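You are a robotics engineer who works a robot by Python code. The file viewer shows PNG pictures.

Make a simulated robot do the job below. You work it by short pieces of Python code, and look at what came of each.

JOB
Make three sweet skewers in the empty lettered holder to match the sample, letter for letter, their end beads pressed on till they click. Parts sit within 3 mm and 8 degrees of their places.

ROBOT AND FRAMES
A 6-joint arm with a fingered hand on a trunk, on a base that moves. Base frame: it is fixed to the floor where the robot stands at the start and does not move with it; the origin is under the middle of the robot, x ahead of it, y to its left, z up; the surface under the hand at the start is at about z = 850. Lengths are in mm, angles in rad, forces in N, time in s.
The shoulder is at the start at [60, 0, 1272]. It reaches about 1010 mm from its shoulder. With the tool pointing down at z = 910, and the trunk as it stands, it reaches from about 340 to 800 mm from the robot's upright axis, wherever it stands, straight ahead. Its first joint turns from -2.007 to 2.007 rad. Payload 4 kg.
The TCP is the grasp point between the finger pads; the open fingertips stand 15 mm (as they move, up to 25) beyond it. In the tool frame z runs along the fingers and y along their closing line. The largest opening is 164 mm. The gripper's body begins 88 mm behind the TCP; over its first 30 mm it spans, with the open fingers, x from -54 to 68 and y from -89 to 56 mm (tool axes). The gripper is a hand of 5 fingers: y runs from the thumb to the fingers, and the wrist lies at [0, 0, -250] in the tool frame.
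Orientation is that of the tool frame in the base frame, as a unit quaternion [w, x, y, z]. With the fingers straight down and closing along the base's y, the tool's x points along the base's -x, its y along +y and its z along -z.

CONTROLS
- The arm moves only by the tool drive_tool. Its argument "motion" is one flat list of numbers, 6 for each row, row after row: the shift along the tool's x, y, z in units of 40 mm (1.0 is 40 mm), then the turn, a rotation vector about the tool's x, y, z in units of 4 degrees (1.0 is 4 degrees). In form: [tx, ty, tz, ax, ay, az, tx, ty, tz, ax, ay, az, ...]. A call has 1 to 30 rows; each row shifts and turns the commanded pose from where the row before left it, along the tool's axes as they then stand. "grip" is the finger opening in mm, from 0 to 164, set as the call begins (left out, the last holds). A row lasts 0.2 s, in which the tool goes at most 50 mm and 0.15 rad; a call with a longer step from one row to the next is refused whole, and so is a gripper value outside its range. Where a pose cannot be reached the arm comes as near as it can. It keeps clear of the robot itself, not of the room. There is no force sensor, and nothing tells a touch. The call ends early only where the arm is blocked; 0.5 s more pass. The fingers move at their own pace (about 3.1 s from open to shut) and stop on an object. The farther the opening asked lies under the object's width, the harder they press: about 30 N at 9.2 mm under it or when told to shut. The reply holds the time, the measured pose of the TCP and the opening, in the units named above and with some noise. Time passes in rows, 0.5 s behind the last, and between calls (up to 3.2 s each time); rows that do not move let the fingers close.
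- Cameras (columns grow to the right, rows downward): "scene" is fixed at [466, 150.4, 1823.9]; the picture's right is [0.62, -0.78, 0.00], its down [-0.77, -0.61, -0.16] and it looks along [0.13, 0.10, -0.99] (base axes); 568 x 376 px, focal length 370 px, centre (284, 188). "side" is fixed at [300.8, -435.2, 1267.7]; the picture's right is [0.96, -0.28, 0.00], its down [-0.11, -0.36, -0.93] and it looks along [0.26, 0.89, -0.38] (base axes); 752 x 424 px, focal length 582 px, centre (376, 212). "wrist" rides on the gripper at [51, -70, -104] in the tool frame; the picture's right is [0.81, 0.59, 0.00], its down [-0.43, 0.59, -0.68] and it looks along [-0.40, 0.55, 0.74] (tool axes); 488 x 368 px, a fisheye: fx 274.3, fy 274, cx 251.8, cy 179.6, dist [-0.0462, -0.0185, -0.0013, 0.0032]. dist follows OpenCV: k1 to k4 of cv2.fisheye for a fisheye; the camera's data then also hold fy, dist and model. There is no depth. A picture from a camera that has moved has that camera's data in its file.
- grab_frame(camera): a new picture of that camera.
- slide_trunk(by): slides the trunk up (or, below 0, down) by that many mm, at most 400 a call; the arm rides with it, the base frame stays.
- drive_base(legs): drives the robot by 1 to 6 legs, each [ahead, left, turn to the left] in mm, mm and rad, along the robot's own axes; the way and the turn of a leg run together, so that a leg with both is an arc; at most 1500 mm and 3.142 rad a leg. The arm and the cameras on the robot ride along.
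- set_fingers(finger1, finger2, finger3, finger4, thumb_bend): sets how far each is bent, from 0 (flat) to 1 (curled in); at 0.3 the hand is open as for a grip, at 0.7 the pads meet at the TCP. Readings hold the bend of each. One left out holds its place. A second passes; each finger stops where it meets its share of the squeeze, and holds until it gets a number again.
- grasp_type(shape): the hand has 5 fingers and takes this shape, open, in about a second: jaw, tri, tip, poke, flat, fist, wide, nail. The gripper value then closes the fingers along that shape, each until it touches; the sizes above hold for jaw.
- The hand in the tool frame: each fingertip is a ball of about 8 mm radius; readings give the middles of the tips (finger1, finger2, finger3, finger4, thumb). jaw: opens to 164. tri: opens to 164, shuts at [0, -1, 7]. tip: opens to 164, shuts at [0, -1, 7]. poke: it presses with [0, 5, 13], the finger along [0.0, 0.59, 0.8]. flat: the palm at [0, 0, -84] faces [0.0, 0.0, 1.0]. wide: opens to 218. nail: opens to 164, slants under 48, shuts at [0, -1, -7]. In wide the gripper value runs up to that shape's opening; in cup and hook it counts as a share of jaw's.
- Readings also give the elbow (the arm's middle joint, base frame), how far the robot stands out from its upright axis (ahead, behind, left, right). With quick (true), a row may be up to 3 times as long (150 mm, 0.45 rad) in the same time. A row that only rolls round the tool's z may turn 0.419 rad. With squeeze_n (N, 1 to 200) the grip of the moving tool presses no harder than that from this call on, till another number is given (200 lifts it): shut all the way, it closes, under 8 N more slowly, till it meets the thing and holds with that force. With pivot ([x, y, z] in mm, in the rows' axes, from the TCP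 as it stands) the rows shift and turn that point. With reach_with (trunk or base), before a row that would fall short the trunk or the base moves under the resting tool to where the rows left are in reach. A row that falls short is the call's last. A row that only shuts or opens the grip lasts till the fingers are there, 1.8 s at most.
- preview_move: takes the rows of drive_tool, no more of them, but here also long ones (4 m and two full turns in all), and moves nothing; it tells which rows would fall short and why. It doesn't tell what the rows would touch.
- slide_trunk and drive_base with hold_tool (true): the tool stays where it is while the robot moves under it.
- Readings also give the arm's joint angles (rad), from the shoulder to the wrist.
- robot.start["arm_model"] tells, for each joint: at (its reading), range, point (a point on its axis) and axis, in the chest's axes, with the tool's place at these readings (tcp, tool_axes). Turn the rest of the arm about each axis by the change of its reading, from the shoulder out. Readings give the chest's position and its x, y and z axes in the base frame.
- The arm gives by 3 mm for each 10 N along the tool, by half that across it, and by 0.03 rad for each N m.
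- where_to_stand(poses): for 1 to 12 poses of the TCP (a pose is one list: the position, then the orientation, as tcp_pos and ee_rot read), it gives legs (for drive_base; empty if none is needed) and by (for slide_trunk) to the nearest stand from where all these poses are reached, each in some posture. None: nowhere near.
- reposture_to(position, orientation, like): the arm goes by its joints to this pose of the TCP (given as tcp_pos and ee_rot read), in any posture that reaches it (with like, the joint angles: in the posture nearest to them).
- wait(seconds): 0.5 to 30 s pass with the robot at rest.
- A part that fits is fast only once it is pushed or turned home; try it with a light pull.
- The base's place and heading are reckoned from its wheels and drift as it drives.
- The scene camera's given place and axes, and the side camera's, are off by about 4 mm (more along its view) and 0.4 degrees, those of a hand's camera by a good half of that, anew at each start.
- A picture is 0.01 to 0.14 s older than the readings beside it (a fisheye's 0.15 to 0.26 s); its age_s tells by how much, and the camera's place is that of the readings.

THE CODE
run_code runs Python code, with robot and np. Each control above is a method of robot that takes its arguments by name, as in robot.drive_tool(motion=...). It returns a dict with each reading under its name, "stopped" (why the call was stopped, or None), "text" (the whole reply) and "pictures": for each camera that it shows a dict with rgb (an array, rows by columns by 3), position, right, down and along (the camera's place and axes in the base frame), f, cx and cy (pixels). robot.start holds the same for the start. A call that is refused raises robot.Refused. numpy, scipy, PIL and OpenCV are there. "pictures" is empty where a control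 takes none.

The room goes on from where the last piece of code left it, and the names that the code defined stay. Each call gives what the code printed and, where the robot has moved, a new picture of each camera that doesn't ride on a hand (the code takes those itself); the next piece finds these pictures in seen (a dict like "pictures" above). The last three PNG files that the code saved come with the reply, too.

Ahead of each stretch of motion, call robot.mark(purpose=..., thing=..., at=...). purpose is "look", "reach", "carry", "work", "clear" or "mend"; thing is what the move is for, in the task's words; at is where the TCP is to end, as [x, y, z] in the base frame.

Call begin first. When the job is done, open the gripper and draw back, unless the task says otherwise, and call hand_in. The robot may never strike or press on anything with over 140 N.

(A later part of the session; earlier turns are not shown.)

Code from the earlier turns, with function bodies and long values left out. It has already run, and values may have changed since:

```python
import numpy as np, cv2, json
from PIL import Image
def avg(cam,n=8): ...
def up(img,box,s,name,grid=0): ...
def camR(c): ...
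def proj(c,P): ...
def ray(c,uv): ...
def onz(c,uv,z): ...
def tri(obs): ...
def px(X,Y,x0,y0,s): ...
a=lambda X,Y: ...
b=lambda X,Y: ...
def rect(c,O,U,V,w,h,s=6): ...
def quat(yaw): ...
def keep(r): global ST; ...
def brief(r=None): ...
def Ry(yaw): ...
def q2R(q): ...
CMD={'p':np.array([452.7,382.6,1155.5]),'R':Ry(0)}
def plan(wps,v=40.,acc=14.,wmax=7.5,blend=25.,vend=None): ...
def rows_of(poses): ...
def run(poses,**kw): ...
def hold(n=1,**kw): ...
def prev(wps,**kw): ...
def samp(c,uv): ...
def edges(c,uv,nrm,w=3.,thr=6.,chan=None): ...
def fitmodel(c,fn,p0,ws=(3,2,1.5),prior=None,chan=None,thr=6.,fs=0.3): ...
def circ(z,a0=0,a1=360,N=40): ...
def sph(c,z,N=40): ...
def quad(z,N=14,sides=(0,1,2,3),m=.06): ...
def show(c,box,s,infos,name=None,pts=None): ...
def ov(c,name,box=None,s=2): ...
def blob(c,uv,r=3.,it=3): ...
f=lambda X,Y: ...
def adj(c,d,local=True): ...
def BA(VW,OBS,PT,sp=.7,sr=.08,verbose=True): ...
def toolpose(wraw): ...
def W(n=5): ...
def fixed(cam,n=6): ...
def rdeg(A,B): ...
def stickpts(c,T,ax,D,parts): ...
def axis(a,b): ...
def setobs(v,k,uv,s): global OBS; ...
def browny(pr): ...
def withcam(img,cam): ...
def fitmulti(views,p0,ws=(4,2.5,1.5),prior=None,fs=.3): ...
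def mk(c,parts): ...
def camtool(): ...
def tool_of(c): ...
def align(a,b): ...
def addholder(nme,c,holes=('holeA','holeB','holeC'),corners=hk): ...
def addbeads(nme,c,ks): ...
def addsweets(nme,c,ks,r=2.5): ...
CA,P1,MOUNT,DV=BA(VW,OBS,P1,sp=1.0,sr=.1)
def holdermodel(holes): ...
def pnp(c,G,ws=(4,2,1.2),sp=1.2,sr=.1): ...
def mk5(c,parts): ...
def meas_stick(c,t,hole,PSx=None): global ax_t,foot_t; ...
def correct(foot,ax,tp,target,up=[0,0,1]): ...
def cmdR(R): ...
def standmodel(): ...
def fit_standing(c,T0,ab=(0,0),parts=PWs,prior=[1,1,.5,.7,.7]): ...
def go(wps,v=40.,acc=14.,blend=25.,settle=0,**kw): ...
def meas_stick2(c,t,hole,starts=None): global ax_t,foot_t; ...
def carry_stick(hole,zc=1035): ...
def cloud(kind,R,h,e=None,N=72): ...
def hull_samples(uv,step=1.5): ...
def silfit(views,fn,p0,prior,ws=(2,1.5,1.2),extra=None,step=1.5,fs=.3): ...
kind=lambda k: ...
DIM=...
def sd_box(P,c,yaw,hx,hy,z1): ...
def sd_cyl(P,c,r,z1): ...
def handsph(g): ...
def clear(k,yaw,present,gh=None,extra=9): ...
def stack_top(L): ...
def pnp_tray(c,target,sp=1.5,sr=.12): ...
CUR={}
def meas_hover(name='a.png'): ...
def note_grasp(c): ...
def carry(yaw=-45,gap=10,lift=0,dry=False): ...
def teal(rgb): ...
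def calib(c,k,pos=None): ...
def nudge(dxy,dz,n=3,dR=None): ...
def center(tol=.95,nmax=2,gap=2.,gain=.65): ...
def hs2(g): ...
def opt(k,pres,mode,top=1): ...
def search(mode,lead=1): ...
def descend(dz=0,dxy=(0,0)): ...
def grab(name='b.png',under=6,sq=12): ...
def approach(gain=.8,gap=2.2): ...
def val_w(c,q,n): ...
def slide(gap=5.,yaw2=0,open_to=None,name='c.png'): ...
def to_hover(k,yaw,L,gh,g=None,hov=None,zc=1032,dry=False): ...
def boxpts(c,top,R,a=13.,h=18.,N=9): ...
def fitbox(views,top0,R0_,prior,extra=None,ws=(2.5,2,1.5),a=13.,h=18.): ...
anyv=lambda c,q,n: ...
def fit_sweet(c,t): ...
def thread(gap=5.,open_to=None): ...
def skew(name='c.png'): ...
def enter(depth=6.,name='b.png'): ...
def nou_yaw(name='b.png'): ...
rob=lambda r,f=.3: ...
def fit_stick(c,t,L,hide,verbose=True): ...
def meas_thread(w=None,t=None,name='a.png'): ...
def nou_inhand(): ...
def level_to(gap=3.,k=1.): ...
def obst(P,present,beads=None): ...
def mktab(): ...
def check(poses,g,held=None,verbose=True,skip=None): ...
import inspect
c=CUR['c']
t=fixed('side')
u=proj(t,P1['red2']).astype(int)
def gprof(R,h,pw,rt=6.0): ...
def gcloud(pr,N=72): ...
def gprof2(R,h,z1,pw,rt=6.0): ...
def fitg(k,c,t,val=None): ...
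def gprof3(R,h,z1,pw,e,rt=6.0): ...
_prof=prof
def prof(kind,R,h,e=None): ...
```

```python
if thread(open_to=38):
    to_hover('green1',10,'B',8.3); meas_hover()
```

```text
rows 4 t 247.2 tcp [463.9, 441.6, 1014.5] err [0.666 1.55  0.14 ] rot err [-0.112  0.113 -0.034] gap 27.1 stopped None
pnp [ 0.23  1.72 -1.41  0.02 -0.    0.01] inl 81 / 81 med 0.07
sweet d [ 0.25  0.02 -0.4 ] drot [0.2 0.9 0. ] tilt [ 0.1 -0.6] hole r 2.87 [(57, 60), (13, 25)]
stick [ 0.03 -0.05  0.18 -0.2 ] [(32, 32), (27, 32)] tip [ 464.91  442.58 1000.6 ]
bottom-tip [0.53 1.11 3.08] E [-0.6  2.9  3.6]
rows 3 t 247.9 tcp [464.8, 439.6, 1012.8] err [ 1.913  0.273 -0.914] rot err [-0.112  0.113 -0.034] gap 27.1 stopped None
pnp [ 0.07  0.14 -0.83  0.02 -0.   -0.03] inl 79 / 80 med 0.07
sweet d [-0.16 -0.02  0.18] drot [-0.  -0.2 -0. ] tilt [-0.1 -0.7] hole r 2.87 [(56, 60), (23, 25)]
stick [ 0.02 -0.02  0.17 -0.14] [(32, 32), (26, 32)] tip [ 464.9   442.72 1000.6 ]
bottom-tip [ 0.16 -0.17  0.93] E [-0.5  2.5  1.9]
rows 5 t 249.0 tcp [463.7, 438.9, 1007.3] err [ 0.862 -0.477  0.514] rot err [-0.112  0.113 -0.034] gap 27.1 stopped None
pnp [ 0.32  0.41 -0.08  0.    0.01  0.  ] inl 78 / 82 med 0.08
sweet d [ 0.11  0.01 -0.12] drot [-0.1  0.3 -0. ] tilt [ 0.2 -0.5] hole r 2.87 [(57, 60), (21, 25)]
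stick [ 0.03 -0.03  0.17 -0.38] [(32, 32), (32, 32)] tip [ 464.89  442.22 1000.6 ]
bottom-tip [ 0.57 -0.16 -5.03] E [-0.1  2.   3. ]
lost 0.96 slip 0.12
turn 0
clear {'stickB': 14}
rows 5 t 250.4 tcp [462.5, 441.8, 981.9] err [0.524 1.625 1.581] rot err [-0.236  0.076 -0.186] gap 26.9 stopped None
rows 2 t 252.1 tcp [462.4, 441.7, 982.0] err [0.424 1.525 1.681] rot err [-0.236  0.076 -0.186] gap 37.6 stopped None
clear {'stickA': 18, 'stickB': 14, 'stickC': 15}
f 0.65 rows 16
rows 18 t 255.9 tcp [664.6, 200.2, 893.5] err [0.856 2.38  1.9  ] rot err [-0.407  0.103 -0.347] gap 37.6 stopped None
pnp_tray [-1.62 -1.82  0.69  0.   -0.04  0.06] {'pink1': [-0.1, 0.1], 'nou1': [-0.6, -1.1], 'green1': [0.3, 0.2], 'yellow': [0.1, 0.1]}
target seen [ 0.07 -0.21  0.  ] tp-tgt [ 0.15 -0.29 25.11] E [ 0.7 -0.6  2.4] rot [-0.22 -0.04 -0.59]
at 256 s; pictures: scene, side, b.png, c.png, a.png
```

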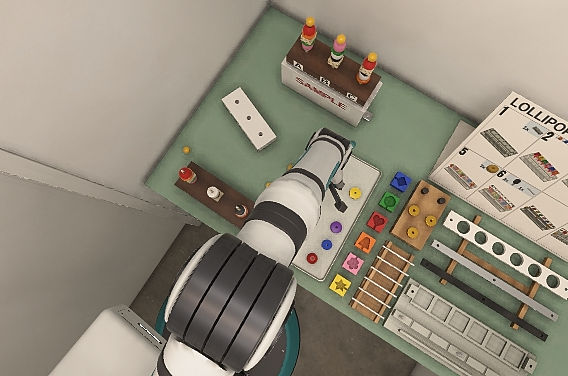

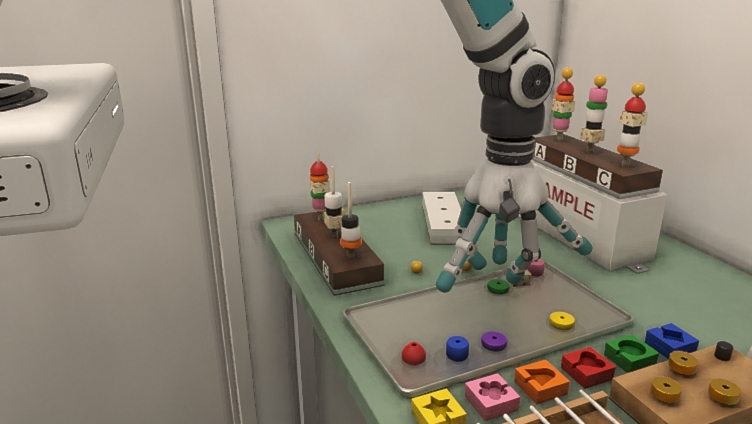

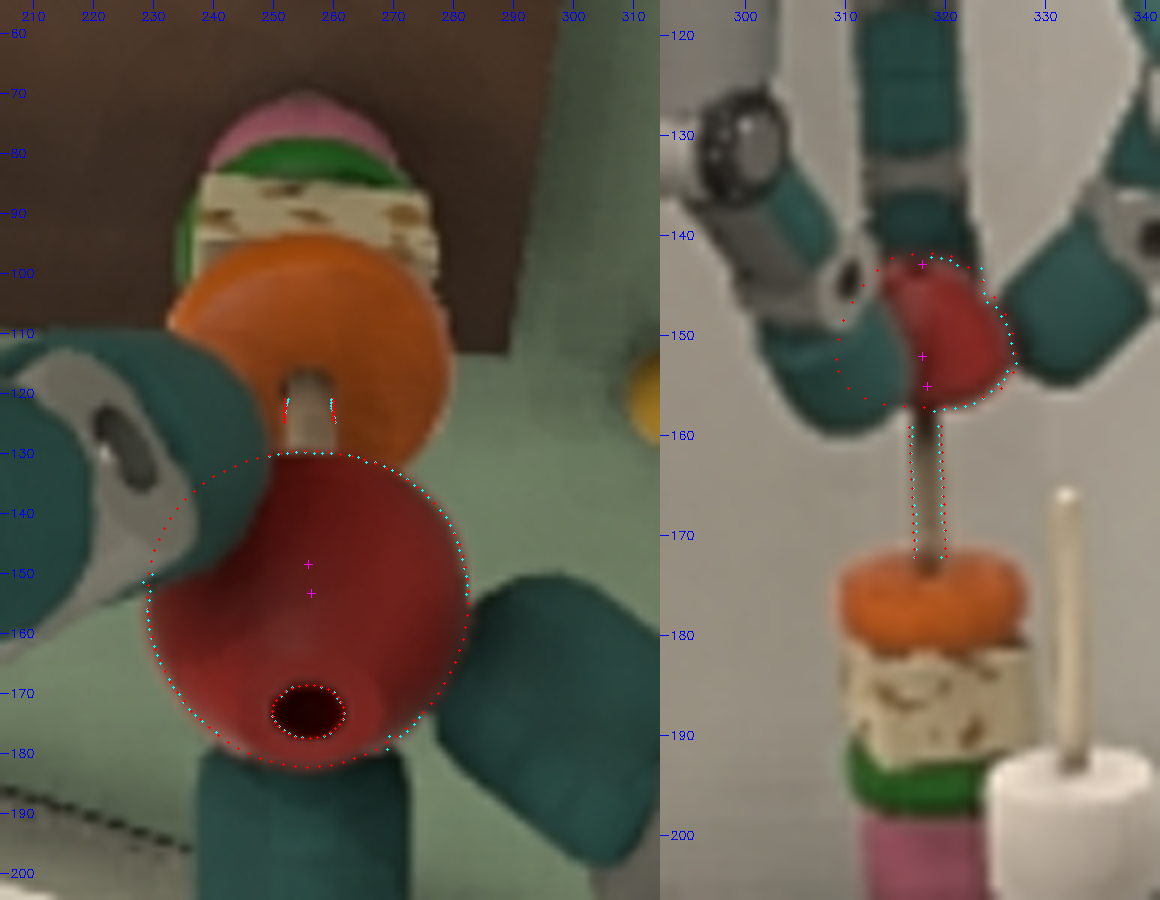

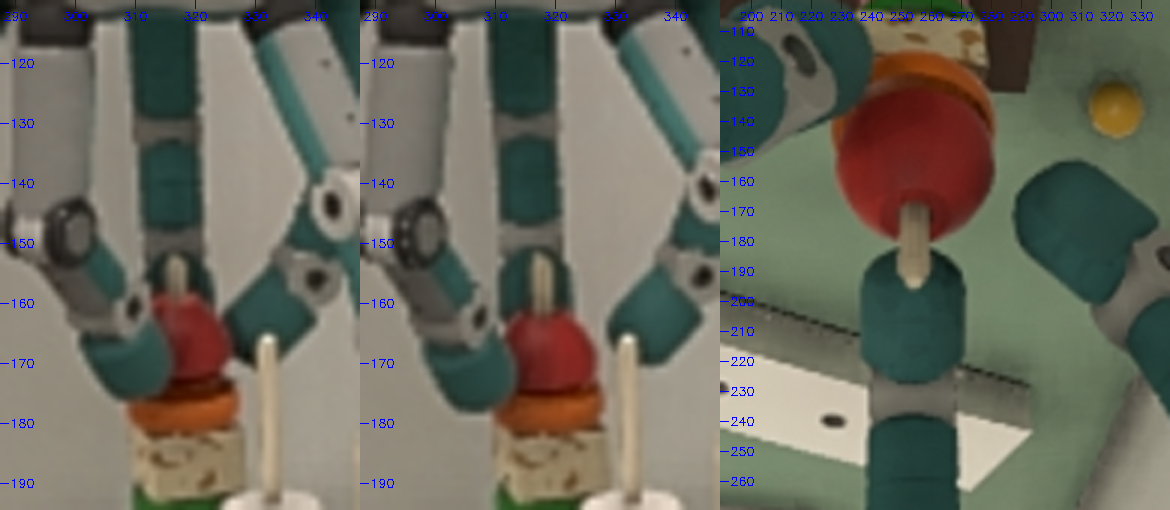

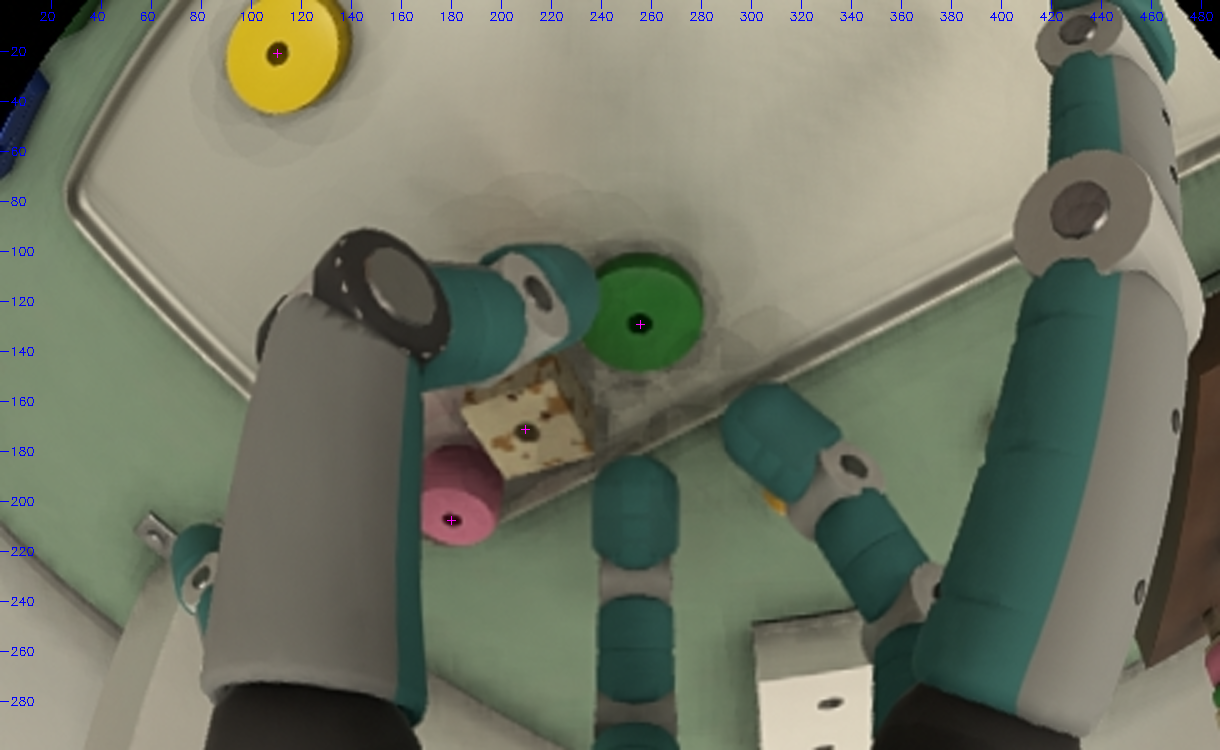

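```python
descend(dz=-.2); grab()
```

```text
rows 4 t 257.1 tcp [664.2, 195.7, 869.8] err [1.066 0.536 3.512] rot err [-0.19   0.326 -0.129] gap 37.9 stopped None
rows 3 t 258.2 tcp [663.4, 196.4, 868.9] err [0.266 1.236 2.612] rot err [-0.19   0.326 -0.129] gap 29.2 stopped None
[[106.5, -34.1, -4.8], [12.4, 15.4, 6.8], [-12.2, 16.8, 6.4], [-107.3, -34.8, -5.3], [-0.1, -20.0, 4.9]]
pnp_tray [-1.23 -1.02 -1.31  0.01 -0.02  0.01] {'green1': [-0.0, 0.0], 'yellow': [-0.0, -0.1]}
in hand [-2.83  3.03  5.35]
ball centre over tray 8.7 moved [-0. -0.  0.]
at 258 s; pictures: scene, side, b.png
```

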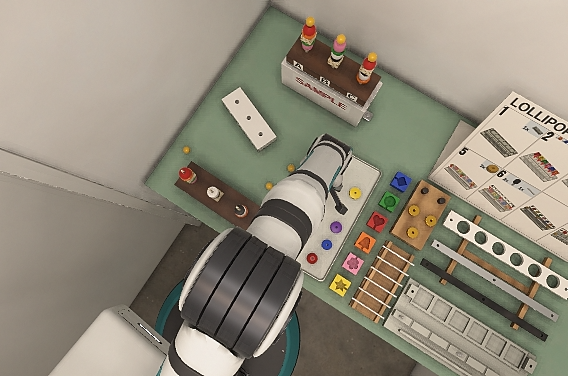

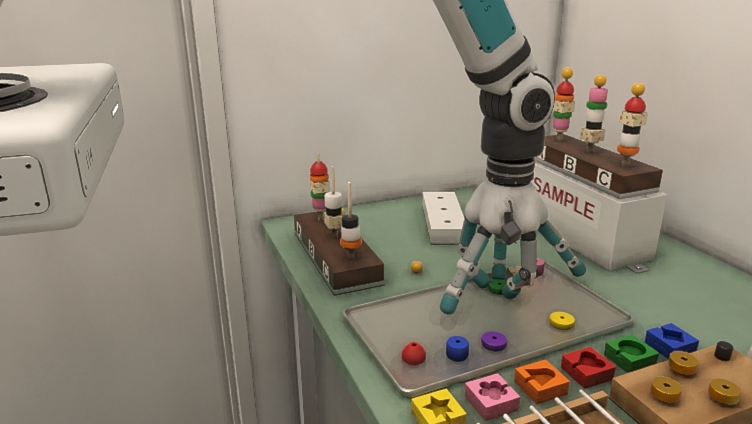

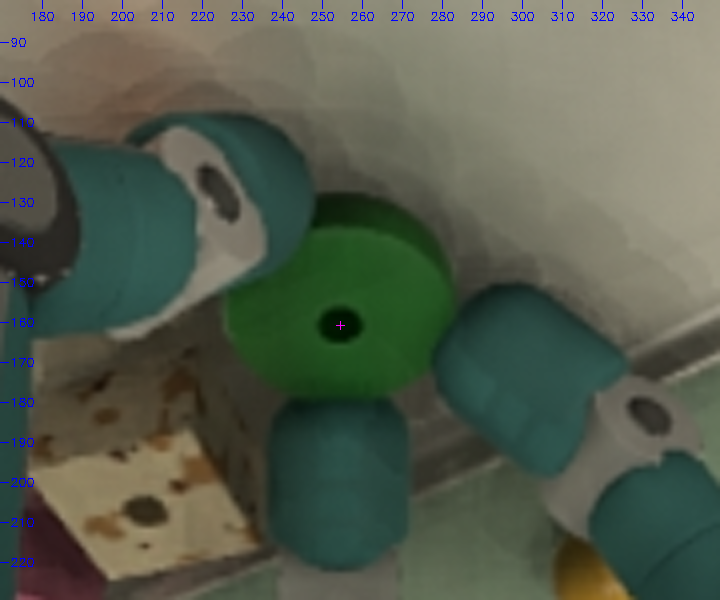

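```python
if carry(gap=9,lift=34): meas_thread(name='c.png')
```

```text
clear {'stickB': 21, 'stickC': 17}
f 0.35 rows 16
rows 18 t 262.3 tcp [468.7, 368.4, 1024.8] err [1.148 1.76  1.664] rot err [-0.252  0.014 -0.141] gap 29.2 stopped None
pnp [-0.27  0.81  0.3  -0.    0.01 -0.04] inl 81 / 81 med 0.08
sweet d [-0.83 -0.33  1.14] drot [0.8 1.  0. ] tilt [ 0.8 -0.8] hole r 2.87 [(57, 67), (17, 25)]
stick [ 0.04  0.05  0.08 -0.31] [(26, 32), (23, 32)] tip [ 471.28  367.44 1000.6 ]
bottom-tip [-1.32  3.01 11.25] E [-0.8  3.8  2.7]
at 262 s; pictures: scene, side, c.png
```

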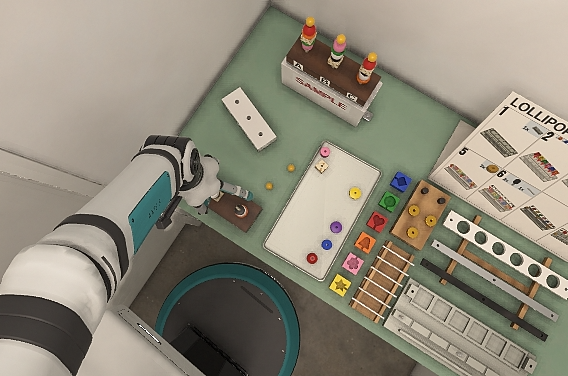

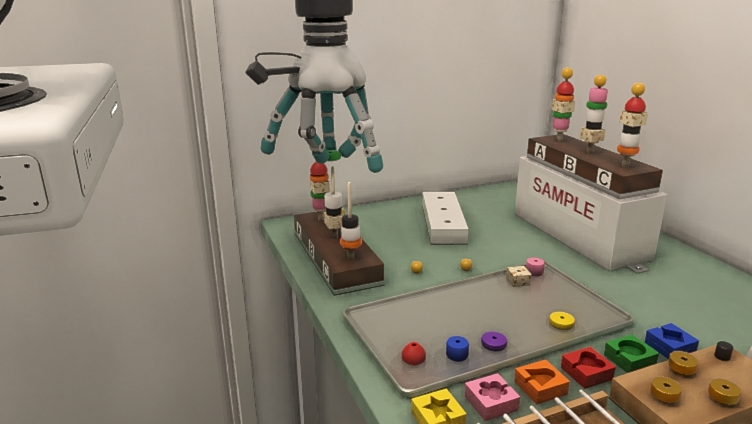

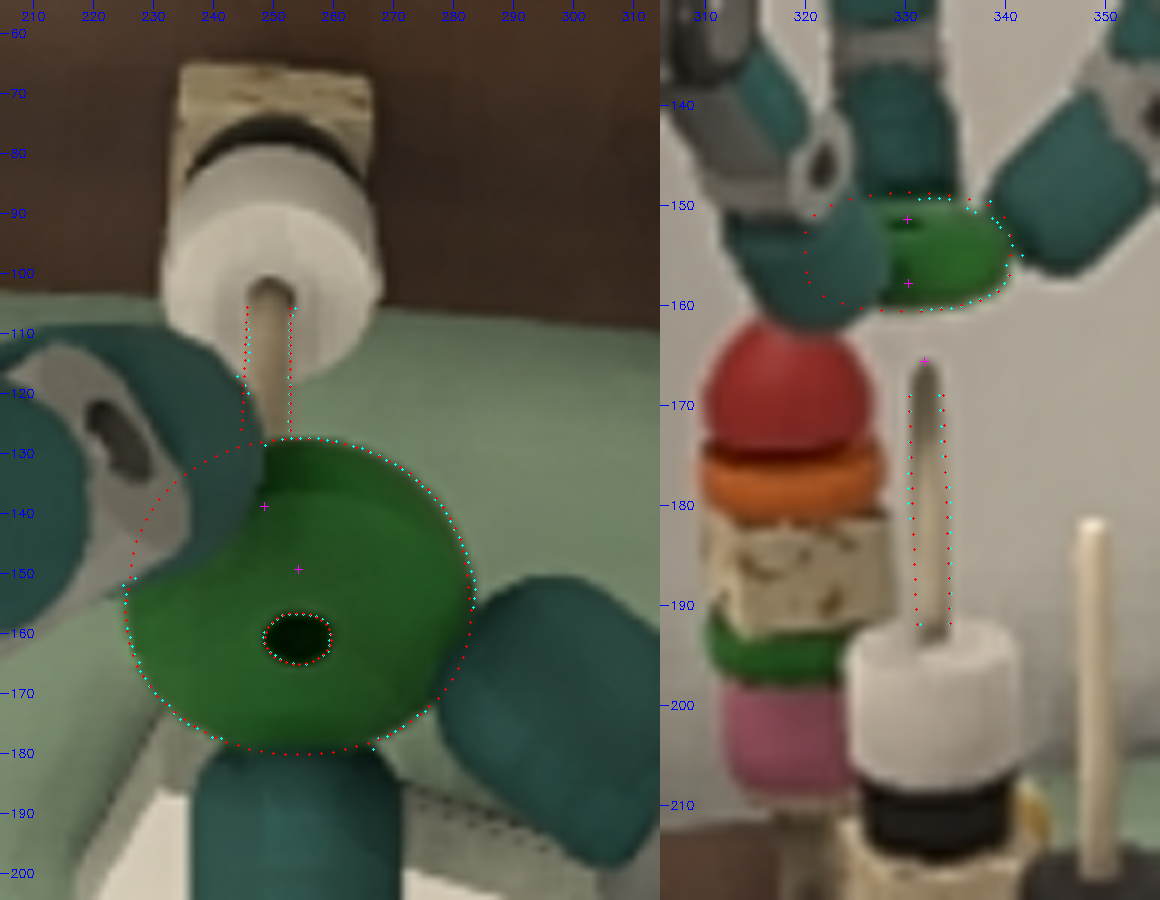

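```python
if thread(open_to=38):
    to_hover('pink1',-104,'B',15.5); meas_hover()
```

```text
rows 4 t 263.2 tcp [469.9, 365.8, 1015.3] err [1.225 1.715 1.218] rot err [-0.252  0.014 -0.141] gap 29.2 stopped None
pnp [-0.02  0.92 -1.56  0.02  0.03 -0.05] inl 78 / 80 med 0.09
sweet d [ 0.39 -0.01 -0.65] drot [ 1.  -1.1 -0. ] tilt [-0.4 -1.8] hole r 2.84 [(54, 65), (5, 16)]
stick [ 0.05  0.04  0.16 -0.2 ] [(29, 32), (24, 32)] tip [ 471.46  367.64 1000.6 ]
bottom-tip [ 1.02 -0.9   2.99] E [0.  2.5 4.1]
rows 3 t 263.9 tcp [469.8, 365.9, 1015.4] err [1.788 1.227 1.911] rot err [-0.252  0.013 -0.035] gap 29.2 stopped None
pnp [-0.05 -0.78 -0.34  0.07  0.02 -0.07] inl 80 / 81 med 0.07
sweet d [-0.34  0.06  0.58] drot [-1.3  1.  -0. ] tilt [ 0.7 -0.4] hole r 2.85 [(53, 63), (18, 26)]
stick [ 0.07  0.04  0.2  -0.07] [(29, 32), (23, 32)] tip [ 471.55  367.91 1000.6 ]
bottom-tip [-0.19 -1.43  1.53] E [0.1 1.9 2.7]
rows 3 t 264.6 tcp [468.7, 365.2, 1015.4] err [ 0.566 -0.403  1.911] rot err [-0.252  0.013 -0.035] gap 29.2 stopped None
pnp [ 0.06 -0.4   0.07  0.04  0.03 -0.05] inl 77 / 81 med 0.08
sweet d [-0.07 -0.04  0.1 ] drot [0.2 0.3 0. ] tilt [ 0.9 -0.7] hole r 2.83 [(54, 63), (19, 24)]
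stick [ 0.07 -0.03  0.13 -0.22] [(29, 32), (23, 32)] tip [ 471.41  367.54 1000.6 ]
bottom-tip [-0.65  0.07  1.57] E [-0.5  2.   2.6]
rows 6 t 266.1 tcp [470.0, 366.9, 1008.3] err [1.672 1.319 2.377] rot err [-0.252  0.013 -0.035] gap 29.2 stopped None
pnp [ 0.74  0.41  1.09 -0.01  0.06 -0.09] inl 74 / 76 med 0.07
sweet d [ 0.03  0.   -0.01] drot [ 0.  -0.2  0. ] tilt [ 0.8 -0.8] hole r 2.8 [(57, 65), (16, 25)]
stick [ 0.06  0.04  0.15 -0.16] [(32, 32), (21, 32)] tip [ 471.44  367.72 1000.6 ]
bottom-tip [ 0.38  0.01 -5.97] E [0.3 2.2 2.7]
lost 0.03 slip 0.01
turn 0
clear {'stickA': 11, 'stickC': 13}
rows 5 t 267.5 tcp [465.9, 367.4, 973.8] err [-1.682  1.513  1.133] rot err [-0.19   0.175  0.066] gap 29.2 stopped None
rows 2 t 269.1 tcp [465.9, 367.4, 974.0] err [-1.682  1.513  1.333] rot err [-0.19   0.175  0.066] gap 36.7 stopped None
clear {'stickA': 13, 'stickC': 13}
f 0.35 rows 16
rows 18 t 272.8 tcp [739.8, 226.4, 894.3] err [2.173 0.441 2.7  ] rot err [-0.22   0.189  0.12 ] gap 36.7 stopped None
pnp_tray [ 0.76 -0.02  0.94  0.    0.03  0.03] {'pink1': [0.0, 0.0], 'purple': [0.1, -0.1]}
target seen [-0.03  0.02  0.  ] tp-tgt [ 2.01  3.36 17.88] E [2.5 3.1 2.4] rot [-0.   -0.28 -0.16]
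at 273 s; pictures: scene, side, b.png, c.png, a.png
```

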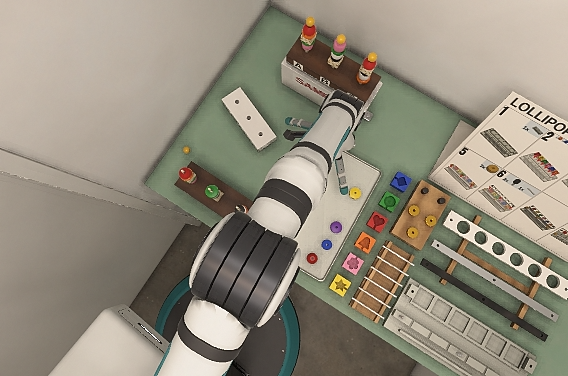

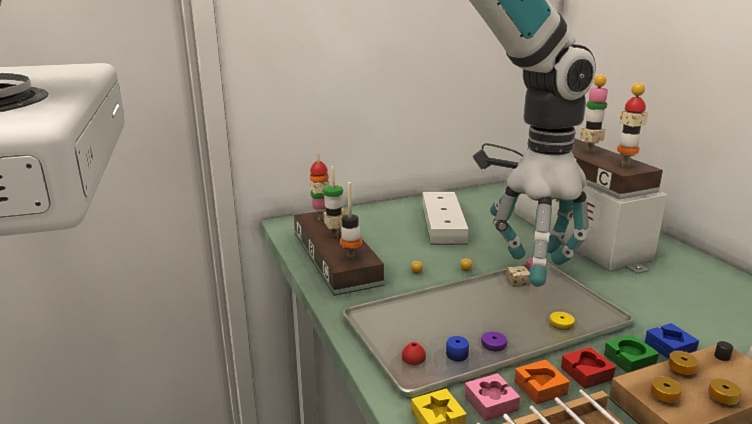

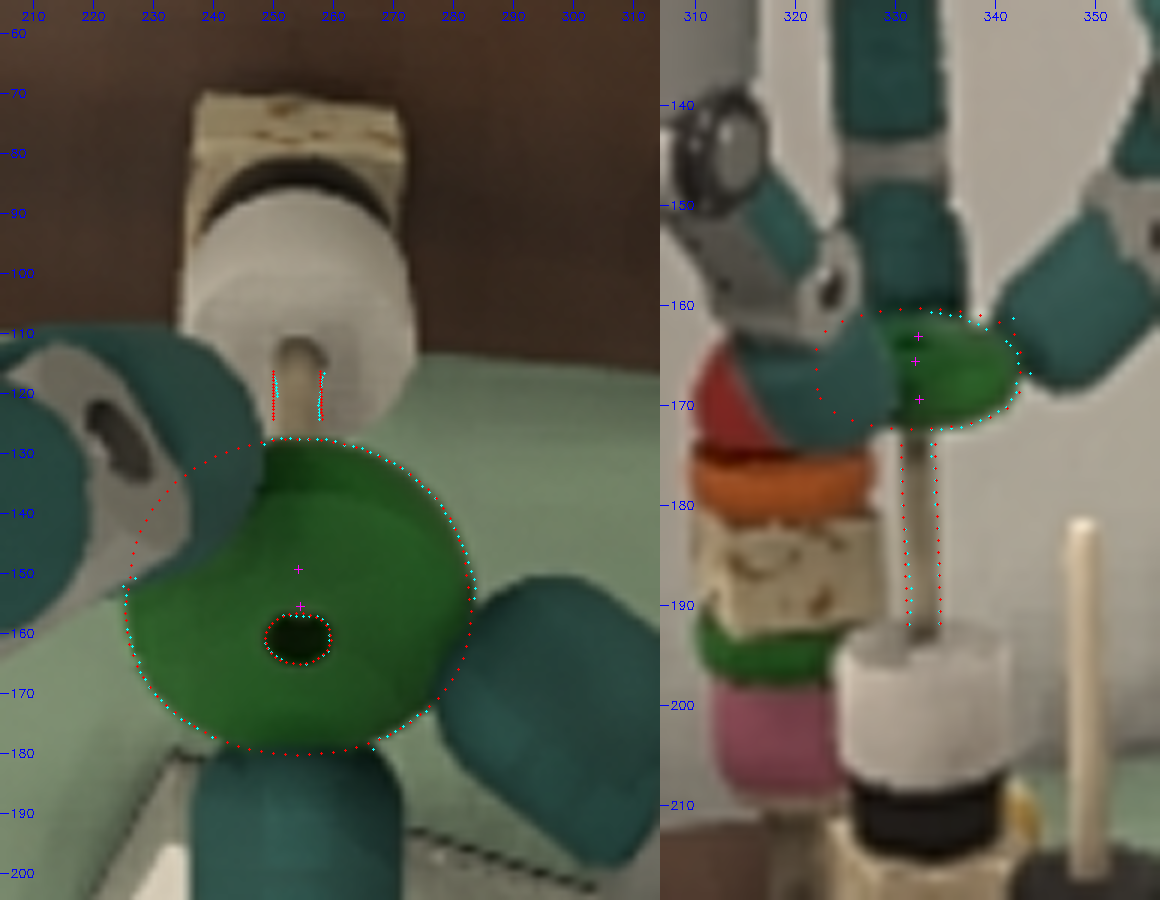

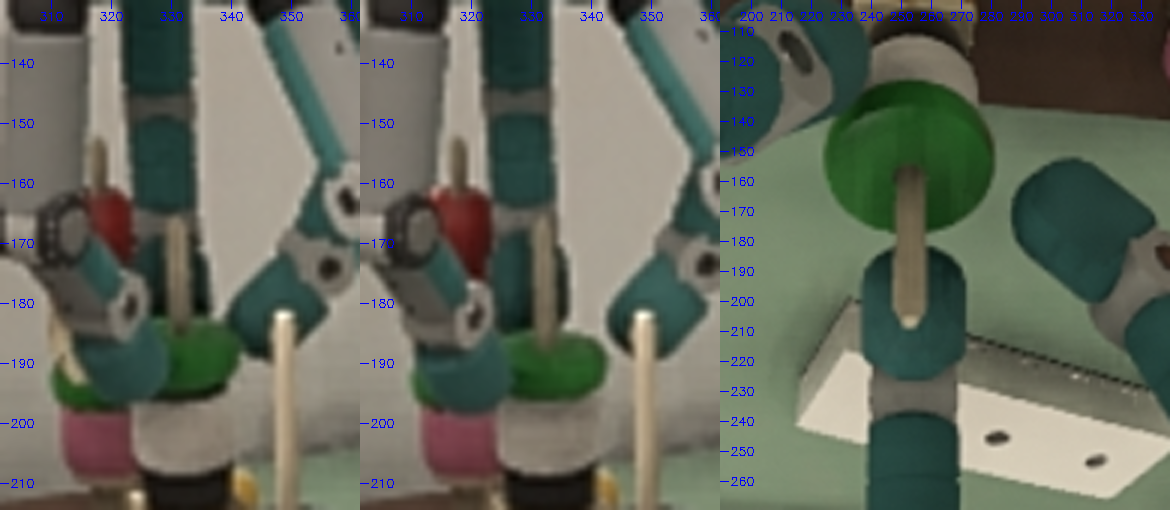

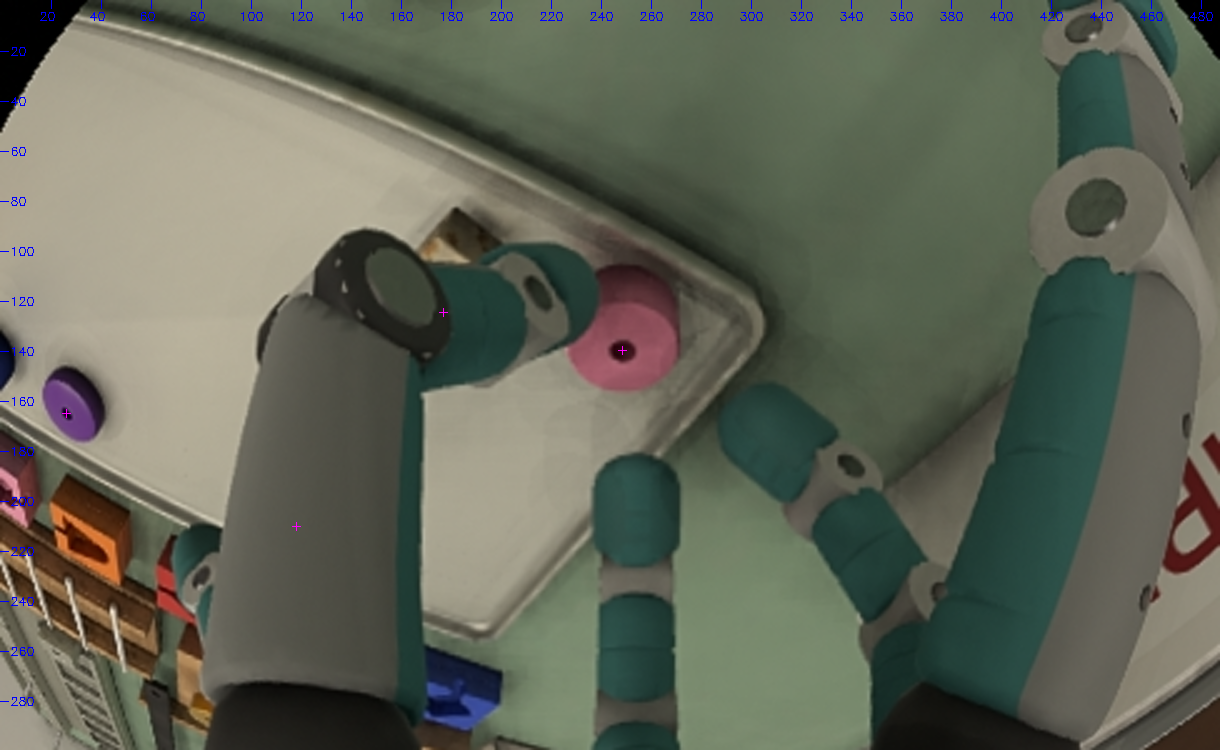

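```python
descend(dz=0); grab()
```

```text
rows 4 t 273.9 tcp [735.1, 224.8, 874.9] err [1.791 0.58  1.175] rot err [-0.224 -0.089 -0.036] gap 36.7 stopped None
rows 3 t 275.8 tcp [735.0, 224.8, 874.9] err [1.691 0.58  1.175] rot err [-0.224 -0.089 -0.036] gap 23.2 stopped None
[[98.1, -31.9, 1.9], [11.3, 15.3, 5.9], [-10.3, 14.6, 5.4], [-97.8, -32.5, 0.2], [-0.2, -17.9, 6.0]]
pnp_tray [ 1.31 -0.99  0.37  0.01  0.03 -0.02] {'pink1': [0.0, -0.1], 'purple': [0.0, 0.0]}
in hand [-2.48  3.4   1.74]
ball centre over tray 14.7 moved [ 0. -0.  0.]
at 276 s; pictures: scene, side, b.png
```

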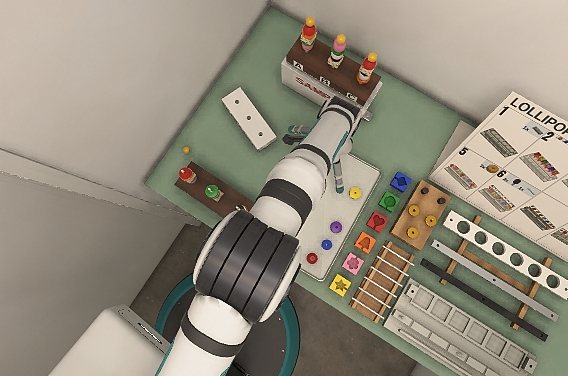

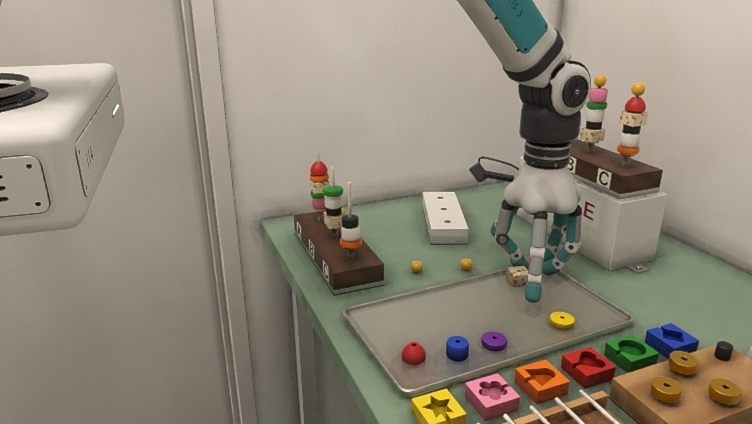

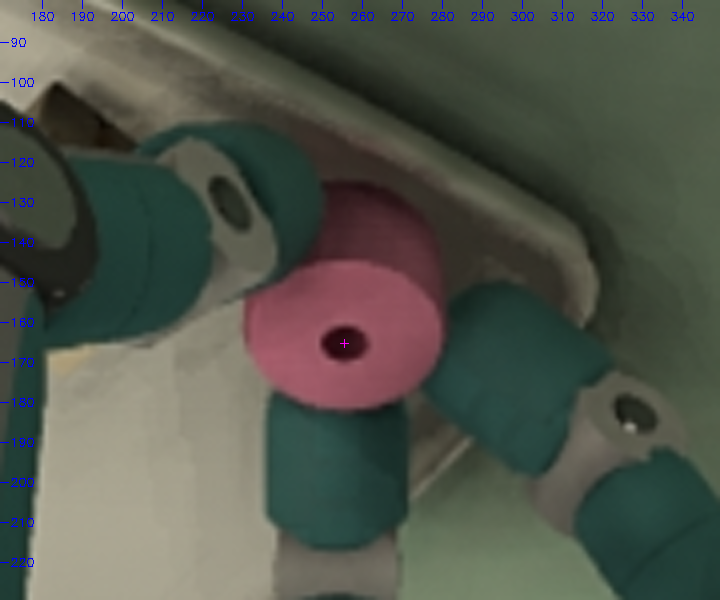

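```python
if carry(gap=11,lift=34): meas_thread(name='c.png')
```

```text
clear {'stickB': 23}
f 0.65 rows 16
rows 18 t 279.6 tcp [469.7, 368.3, 1034.9] err [0.426 2.032 3.073] rot err [ 0.034  0.314 -0.289] gap 23.2 stopped None
pnp [-0.76  0.71 -0.86 -0.    0.   -0.2 ] inl 78 / 80 med 0.08
sweet d [-2.23 -0.47  2.73] drot [3.5 0.1 0. ] tilt [ 0.2 -3.8] hole r 2.94 [(56, 57), (21, 25)]
stick [ 0.03 -0.06  0.01 -0.19] [(30, 32), (28, 32)] tip [ 471.12  367.58 1000.6 ]
bottom-tip [-2.    3.09 14.98] E [-2.   2.9  2.8]
at 280 s; pictures: scene, side, c.png
```

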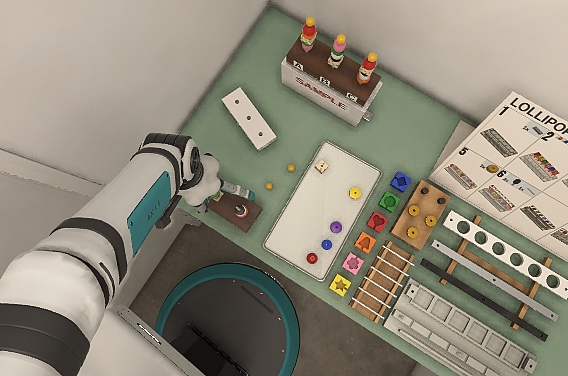

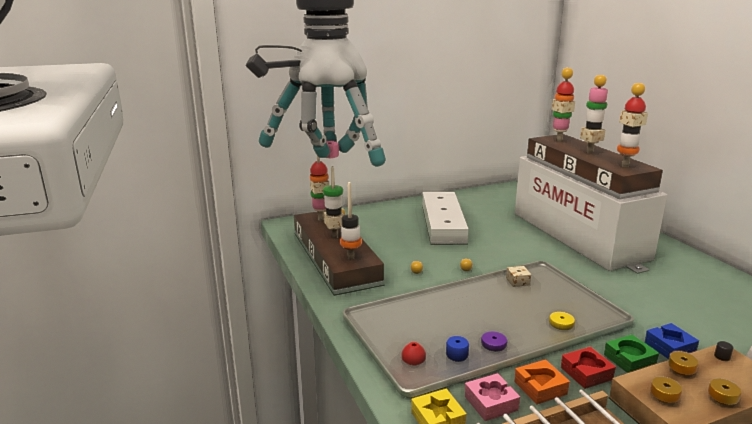

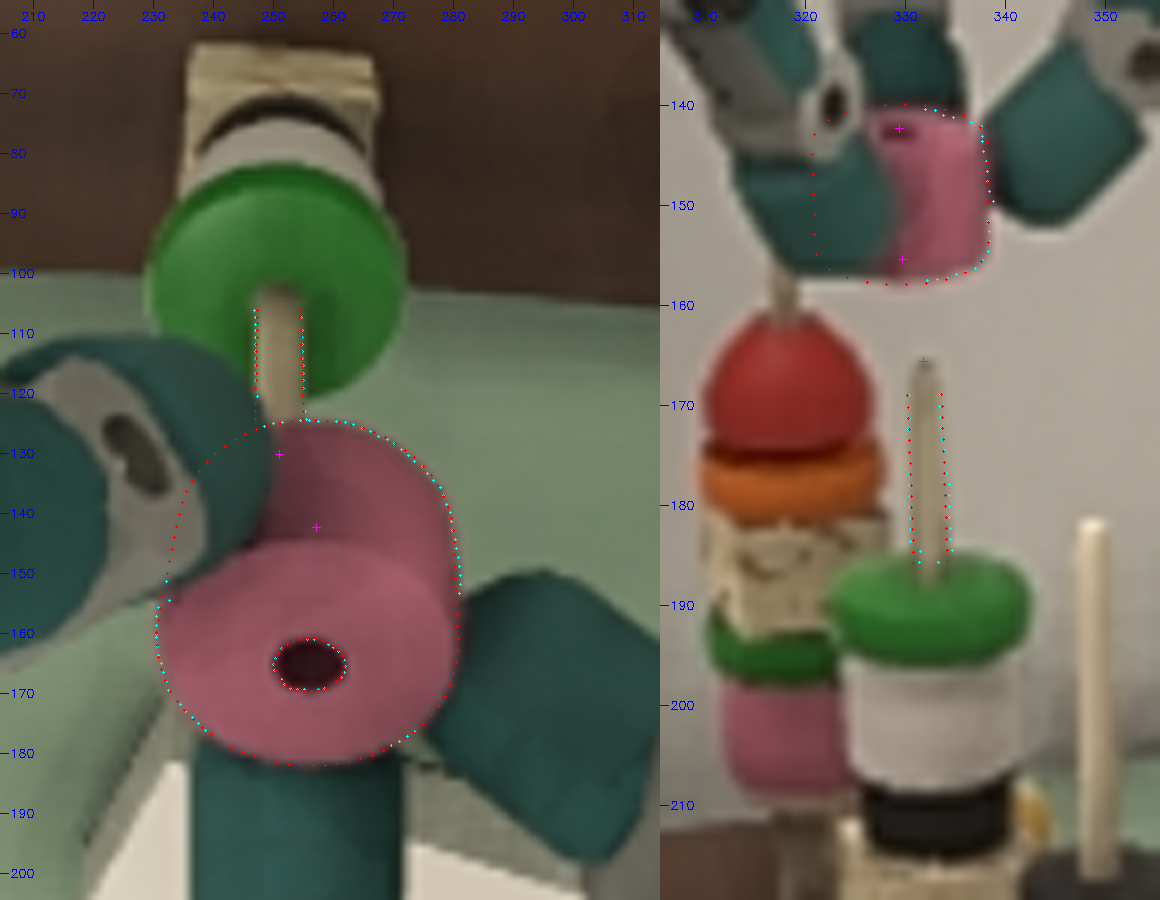

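```python
meas_thread(name='c.png'); meas_thread(name='c.png')
```

```text
pnp [-0.81  0.69 -0.89 -0.01 -0.   -0.18] inl 78 / 80 med 0.07
sweet d [-0.03  0.05  0.03] drot [-0.2 -0.1  0. ] tilt [ 0.  -3.6] hole r 2.87 [(53, 56), (26, 30)]
stick [ 0.03 -0.06  0.   -0.21] [(30, 32), (28, 32)] tip [ 471.11  367.53 1000.6 ]
bottom-tip [-1.98  3.08 15.02] E [-2.   2.9  2.8]
pnp [-0.78  0.67 -0.89 -0.01 -0.   -0.19] inl 78 / 80 med 0.08
sweet d [ 0. -0.  0.] drot [-0.  0.  0.] tilt [ 0.1 -3.6] hole r 2.87 [(53, 55), (26, 30)]
stick [ 0.03 -0.06  0.   -0.2 ] [(30, 32), (28, 32)] tip [ 471.11  367.56 1000.6 ]
bottom-tip [-2.    3.06 15.  ] E [-2.1  2.9  2.8]
at 280 s; pictures: c.png
```

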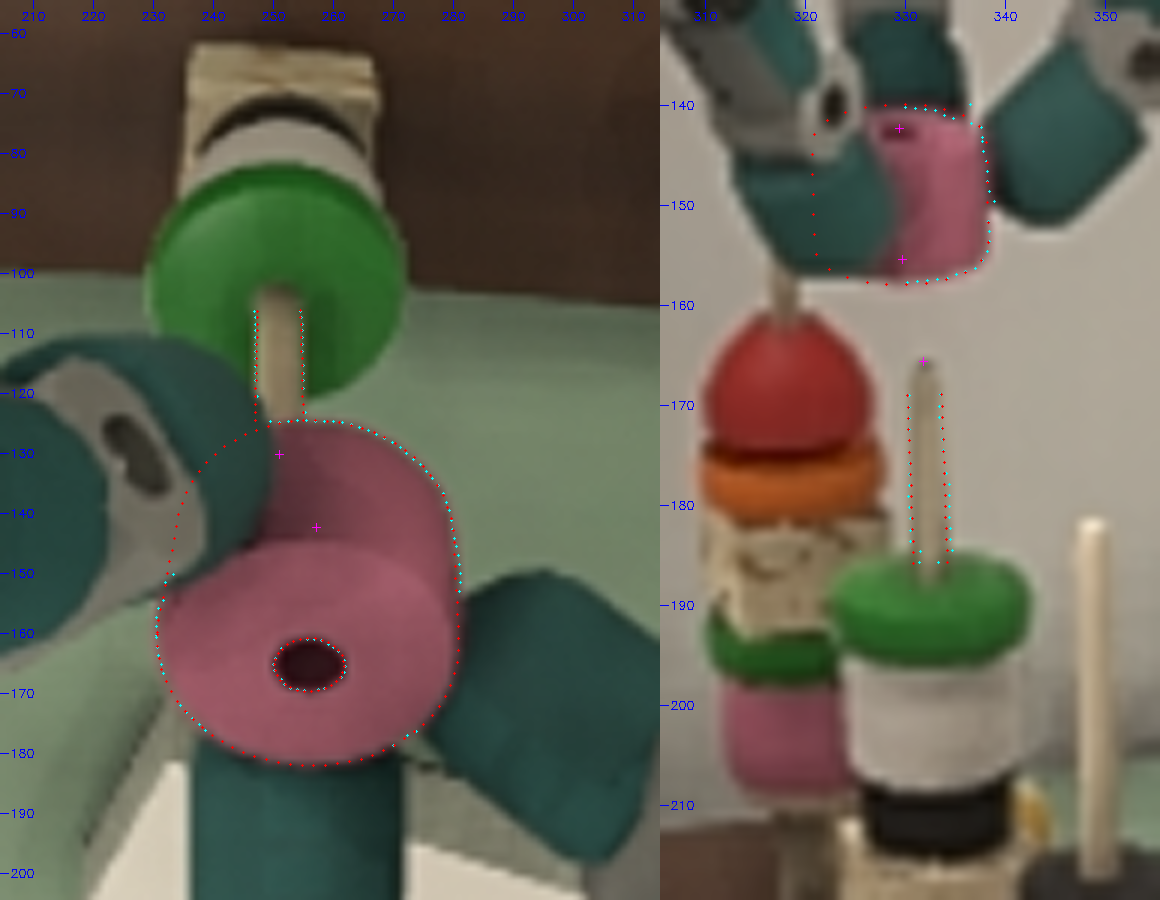

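```python
def thread(gap=5.,open_to=None,level=False):
    level_to(2.5,1.) if level else approach(gain=.85)
    if not center(tol=1.0): print('NOT CENTRED'); return False
    z0=CUR['top_t'][2]; b0=CUR['bot'][2]; c0=CMD['p'][2]; enter()
    lost=(CUR['bot'][2]-b0)-(CMD['p'][2]-c0); print('lost',round(lost,2),'slip',round(CUR['top_t'][2]-z0,2))
    if CUR['off'][2]>-3.8 or np.hypot(*CUR['off'][:2])>1.3 or lost>2.2: print('DOUBT'); return False
    y2=((5-CUR['nyaw']-20)%90+20) if CUR['kd']=='nou' else 0; print('turn',y2)
    return slide(gap=gap,yaw2=y2,open_to=open_to)
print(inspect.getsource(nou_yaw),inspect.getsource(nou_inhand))
if thread(open_to=39,level=True):
    to_hover('nou1',-95,'C',10.5); meas_hover()
```

```text
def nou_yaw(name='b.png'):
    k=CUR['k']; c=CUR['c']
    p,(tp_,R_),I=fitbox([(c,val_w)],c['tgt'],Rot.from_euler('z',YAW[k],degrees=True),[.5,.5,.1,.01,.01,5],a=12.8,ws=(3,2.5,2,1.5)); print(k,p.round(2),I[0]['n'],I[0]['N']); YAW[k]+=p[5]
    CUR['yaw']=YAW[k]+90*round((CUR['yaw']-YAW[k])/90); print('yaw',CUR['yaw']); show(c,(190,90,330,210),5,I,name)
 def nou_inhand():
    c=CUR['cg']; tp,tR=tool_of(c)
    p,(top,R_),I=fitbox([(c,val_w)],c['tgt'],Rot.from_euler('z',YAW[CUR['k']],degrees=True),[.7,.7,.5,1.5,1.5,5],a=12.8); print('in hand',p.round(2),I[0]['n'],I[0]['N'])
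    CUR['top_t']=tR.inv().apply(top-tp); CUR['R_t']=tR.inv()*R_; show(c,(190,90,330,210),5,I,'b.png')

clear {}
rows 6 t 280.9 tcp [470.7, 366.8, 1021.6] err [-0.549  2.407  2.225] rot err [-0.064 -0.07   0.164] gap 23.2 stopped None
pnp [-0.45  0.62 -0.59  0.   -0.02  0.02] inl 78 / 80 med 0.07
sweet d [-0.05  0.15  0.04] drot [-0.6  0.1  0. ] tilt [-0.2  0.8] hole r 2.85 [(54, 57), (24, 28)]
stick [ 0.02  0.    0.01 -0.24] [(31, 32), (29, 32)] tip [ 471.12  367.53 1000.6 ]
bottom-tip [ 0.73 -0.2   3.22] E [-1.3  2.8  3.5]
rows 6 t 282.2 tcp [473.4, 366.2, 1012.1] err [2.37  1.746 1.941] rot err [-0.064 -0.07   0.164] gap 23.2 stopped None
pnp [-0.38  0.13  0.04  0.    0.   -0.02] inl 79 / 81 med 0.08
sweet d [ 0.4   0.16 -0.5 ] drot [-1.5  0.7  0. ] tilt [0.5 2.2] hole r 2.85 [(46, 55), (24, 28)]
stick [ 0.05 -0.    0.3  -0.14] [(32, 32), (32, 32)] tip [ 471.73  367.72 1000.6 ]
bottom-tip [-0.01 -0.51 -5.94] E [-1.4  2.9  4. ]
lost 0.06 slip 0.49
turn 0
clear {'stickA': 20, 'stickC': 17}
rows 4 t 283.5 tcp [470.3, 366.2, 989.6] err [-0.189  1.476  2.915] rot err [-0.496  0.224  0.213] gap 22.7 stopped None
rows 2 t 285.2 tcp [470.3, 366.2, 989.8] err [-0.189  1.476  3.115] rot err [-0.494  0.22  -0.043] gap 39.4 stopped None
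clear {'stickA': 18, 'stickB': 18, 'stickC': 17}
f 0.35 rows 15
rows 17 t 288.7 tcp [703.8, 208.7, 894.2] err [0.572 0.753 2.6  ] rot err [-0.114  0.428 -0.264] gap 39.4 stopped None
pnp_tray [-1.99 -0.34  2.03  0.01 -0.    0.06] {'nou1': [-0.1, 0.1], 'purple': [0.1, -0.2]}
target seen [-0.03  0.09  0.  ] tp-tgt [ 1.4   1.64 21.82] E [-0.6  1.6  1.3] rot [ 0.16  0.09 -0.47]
at 289 s; pictures: scene, side, b.png, c.png, a.png
```

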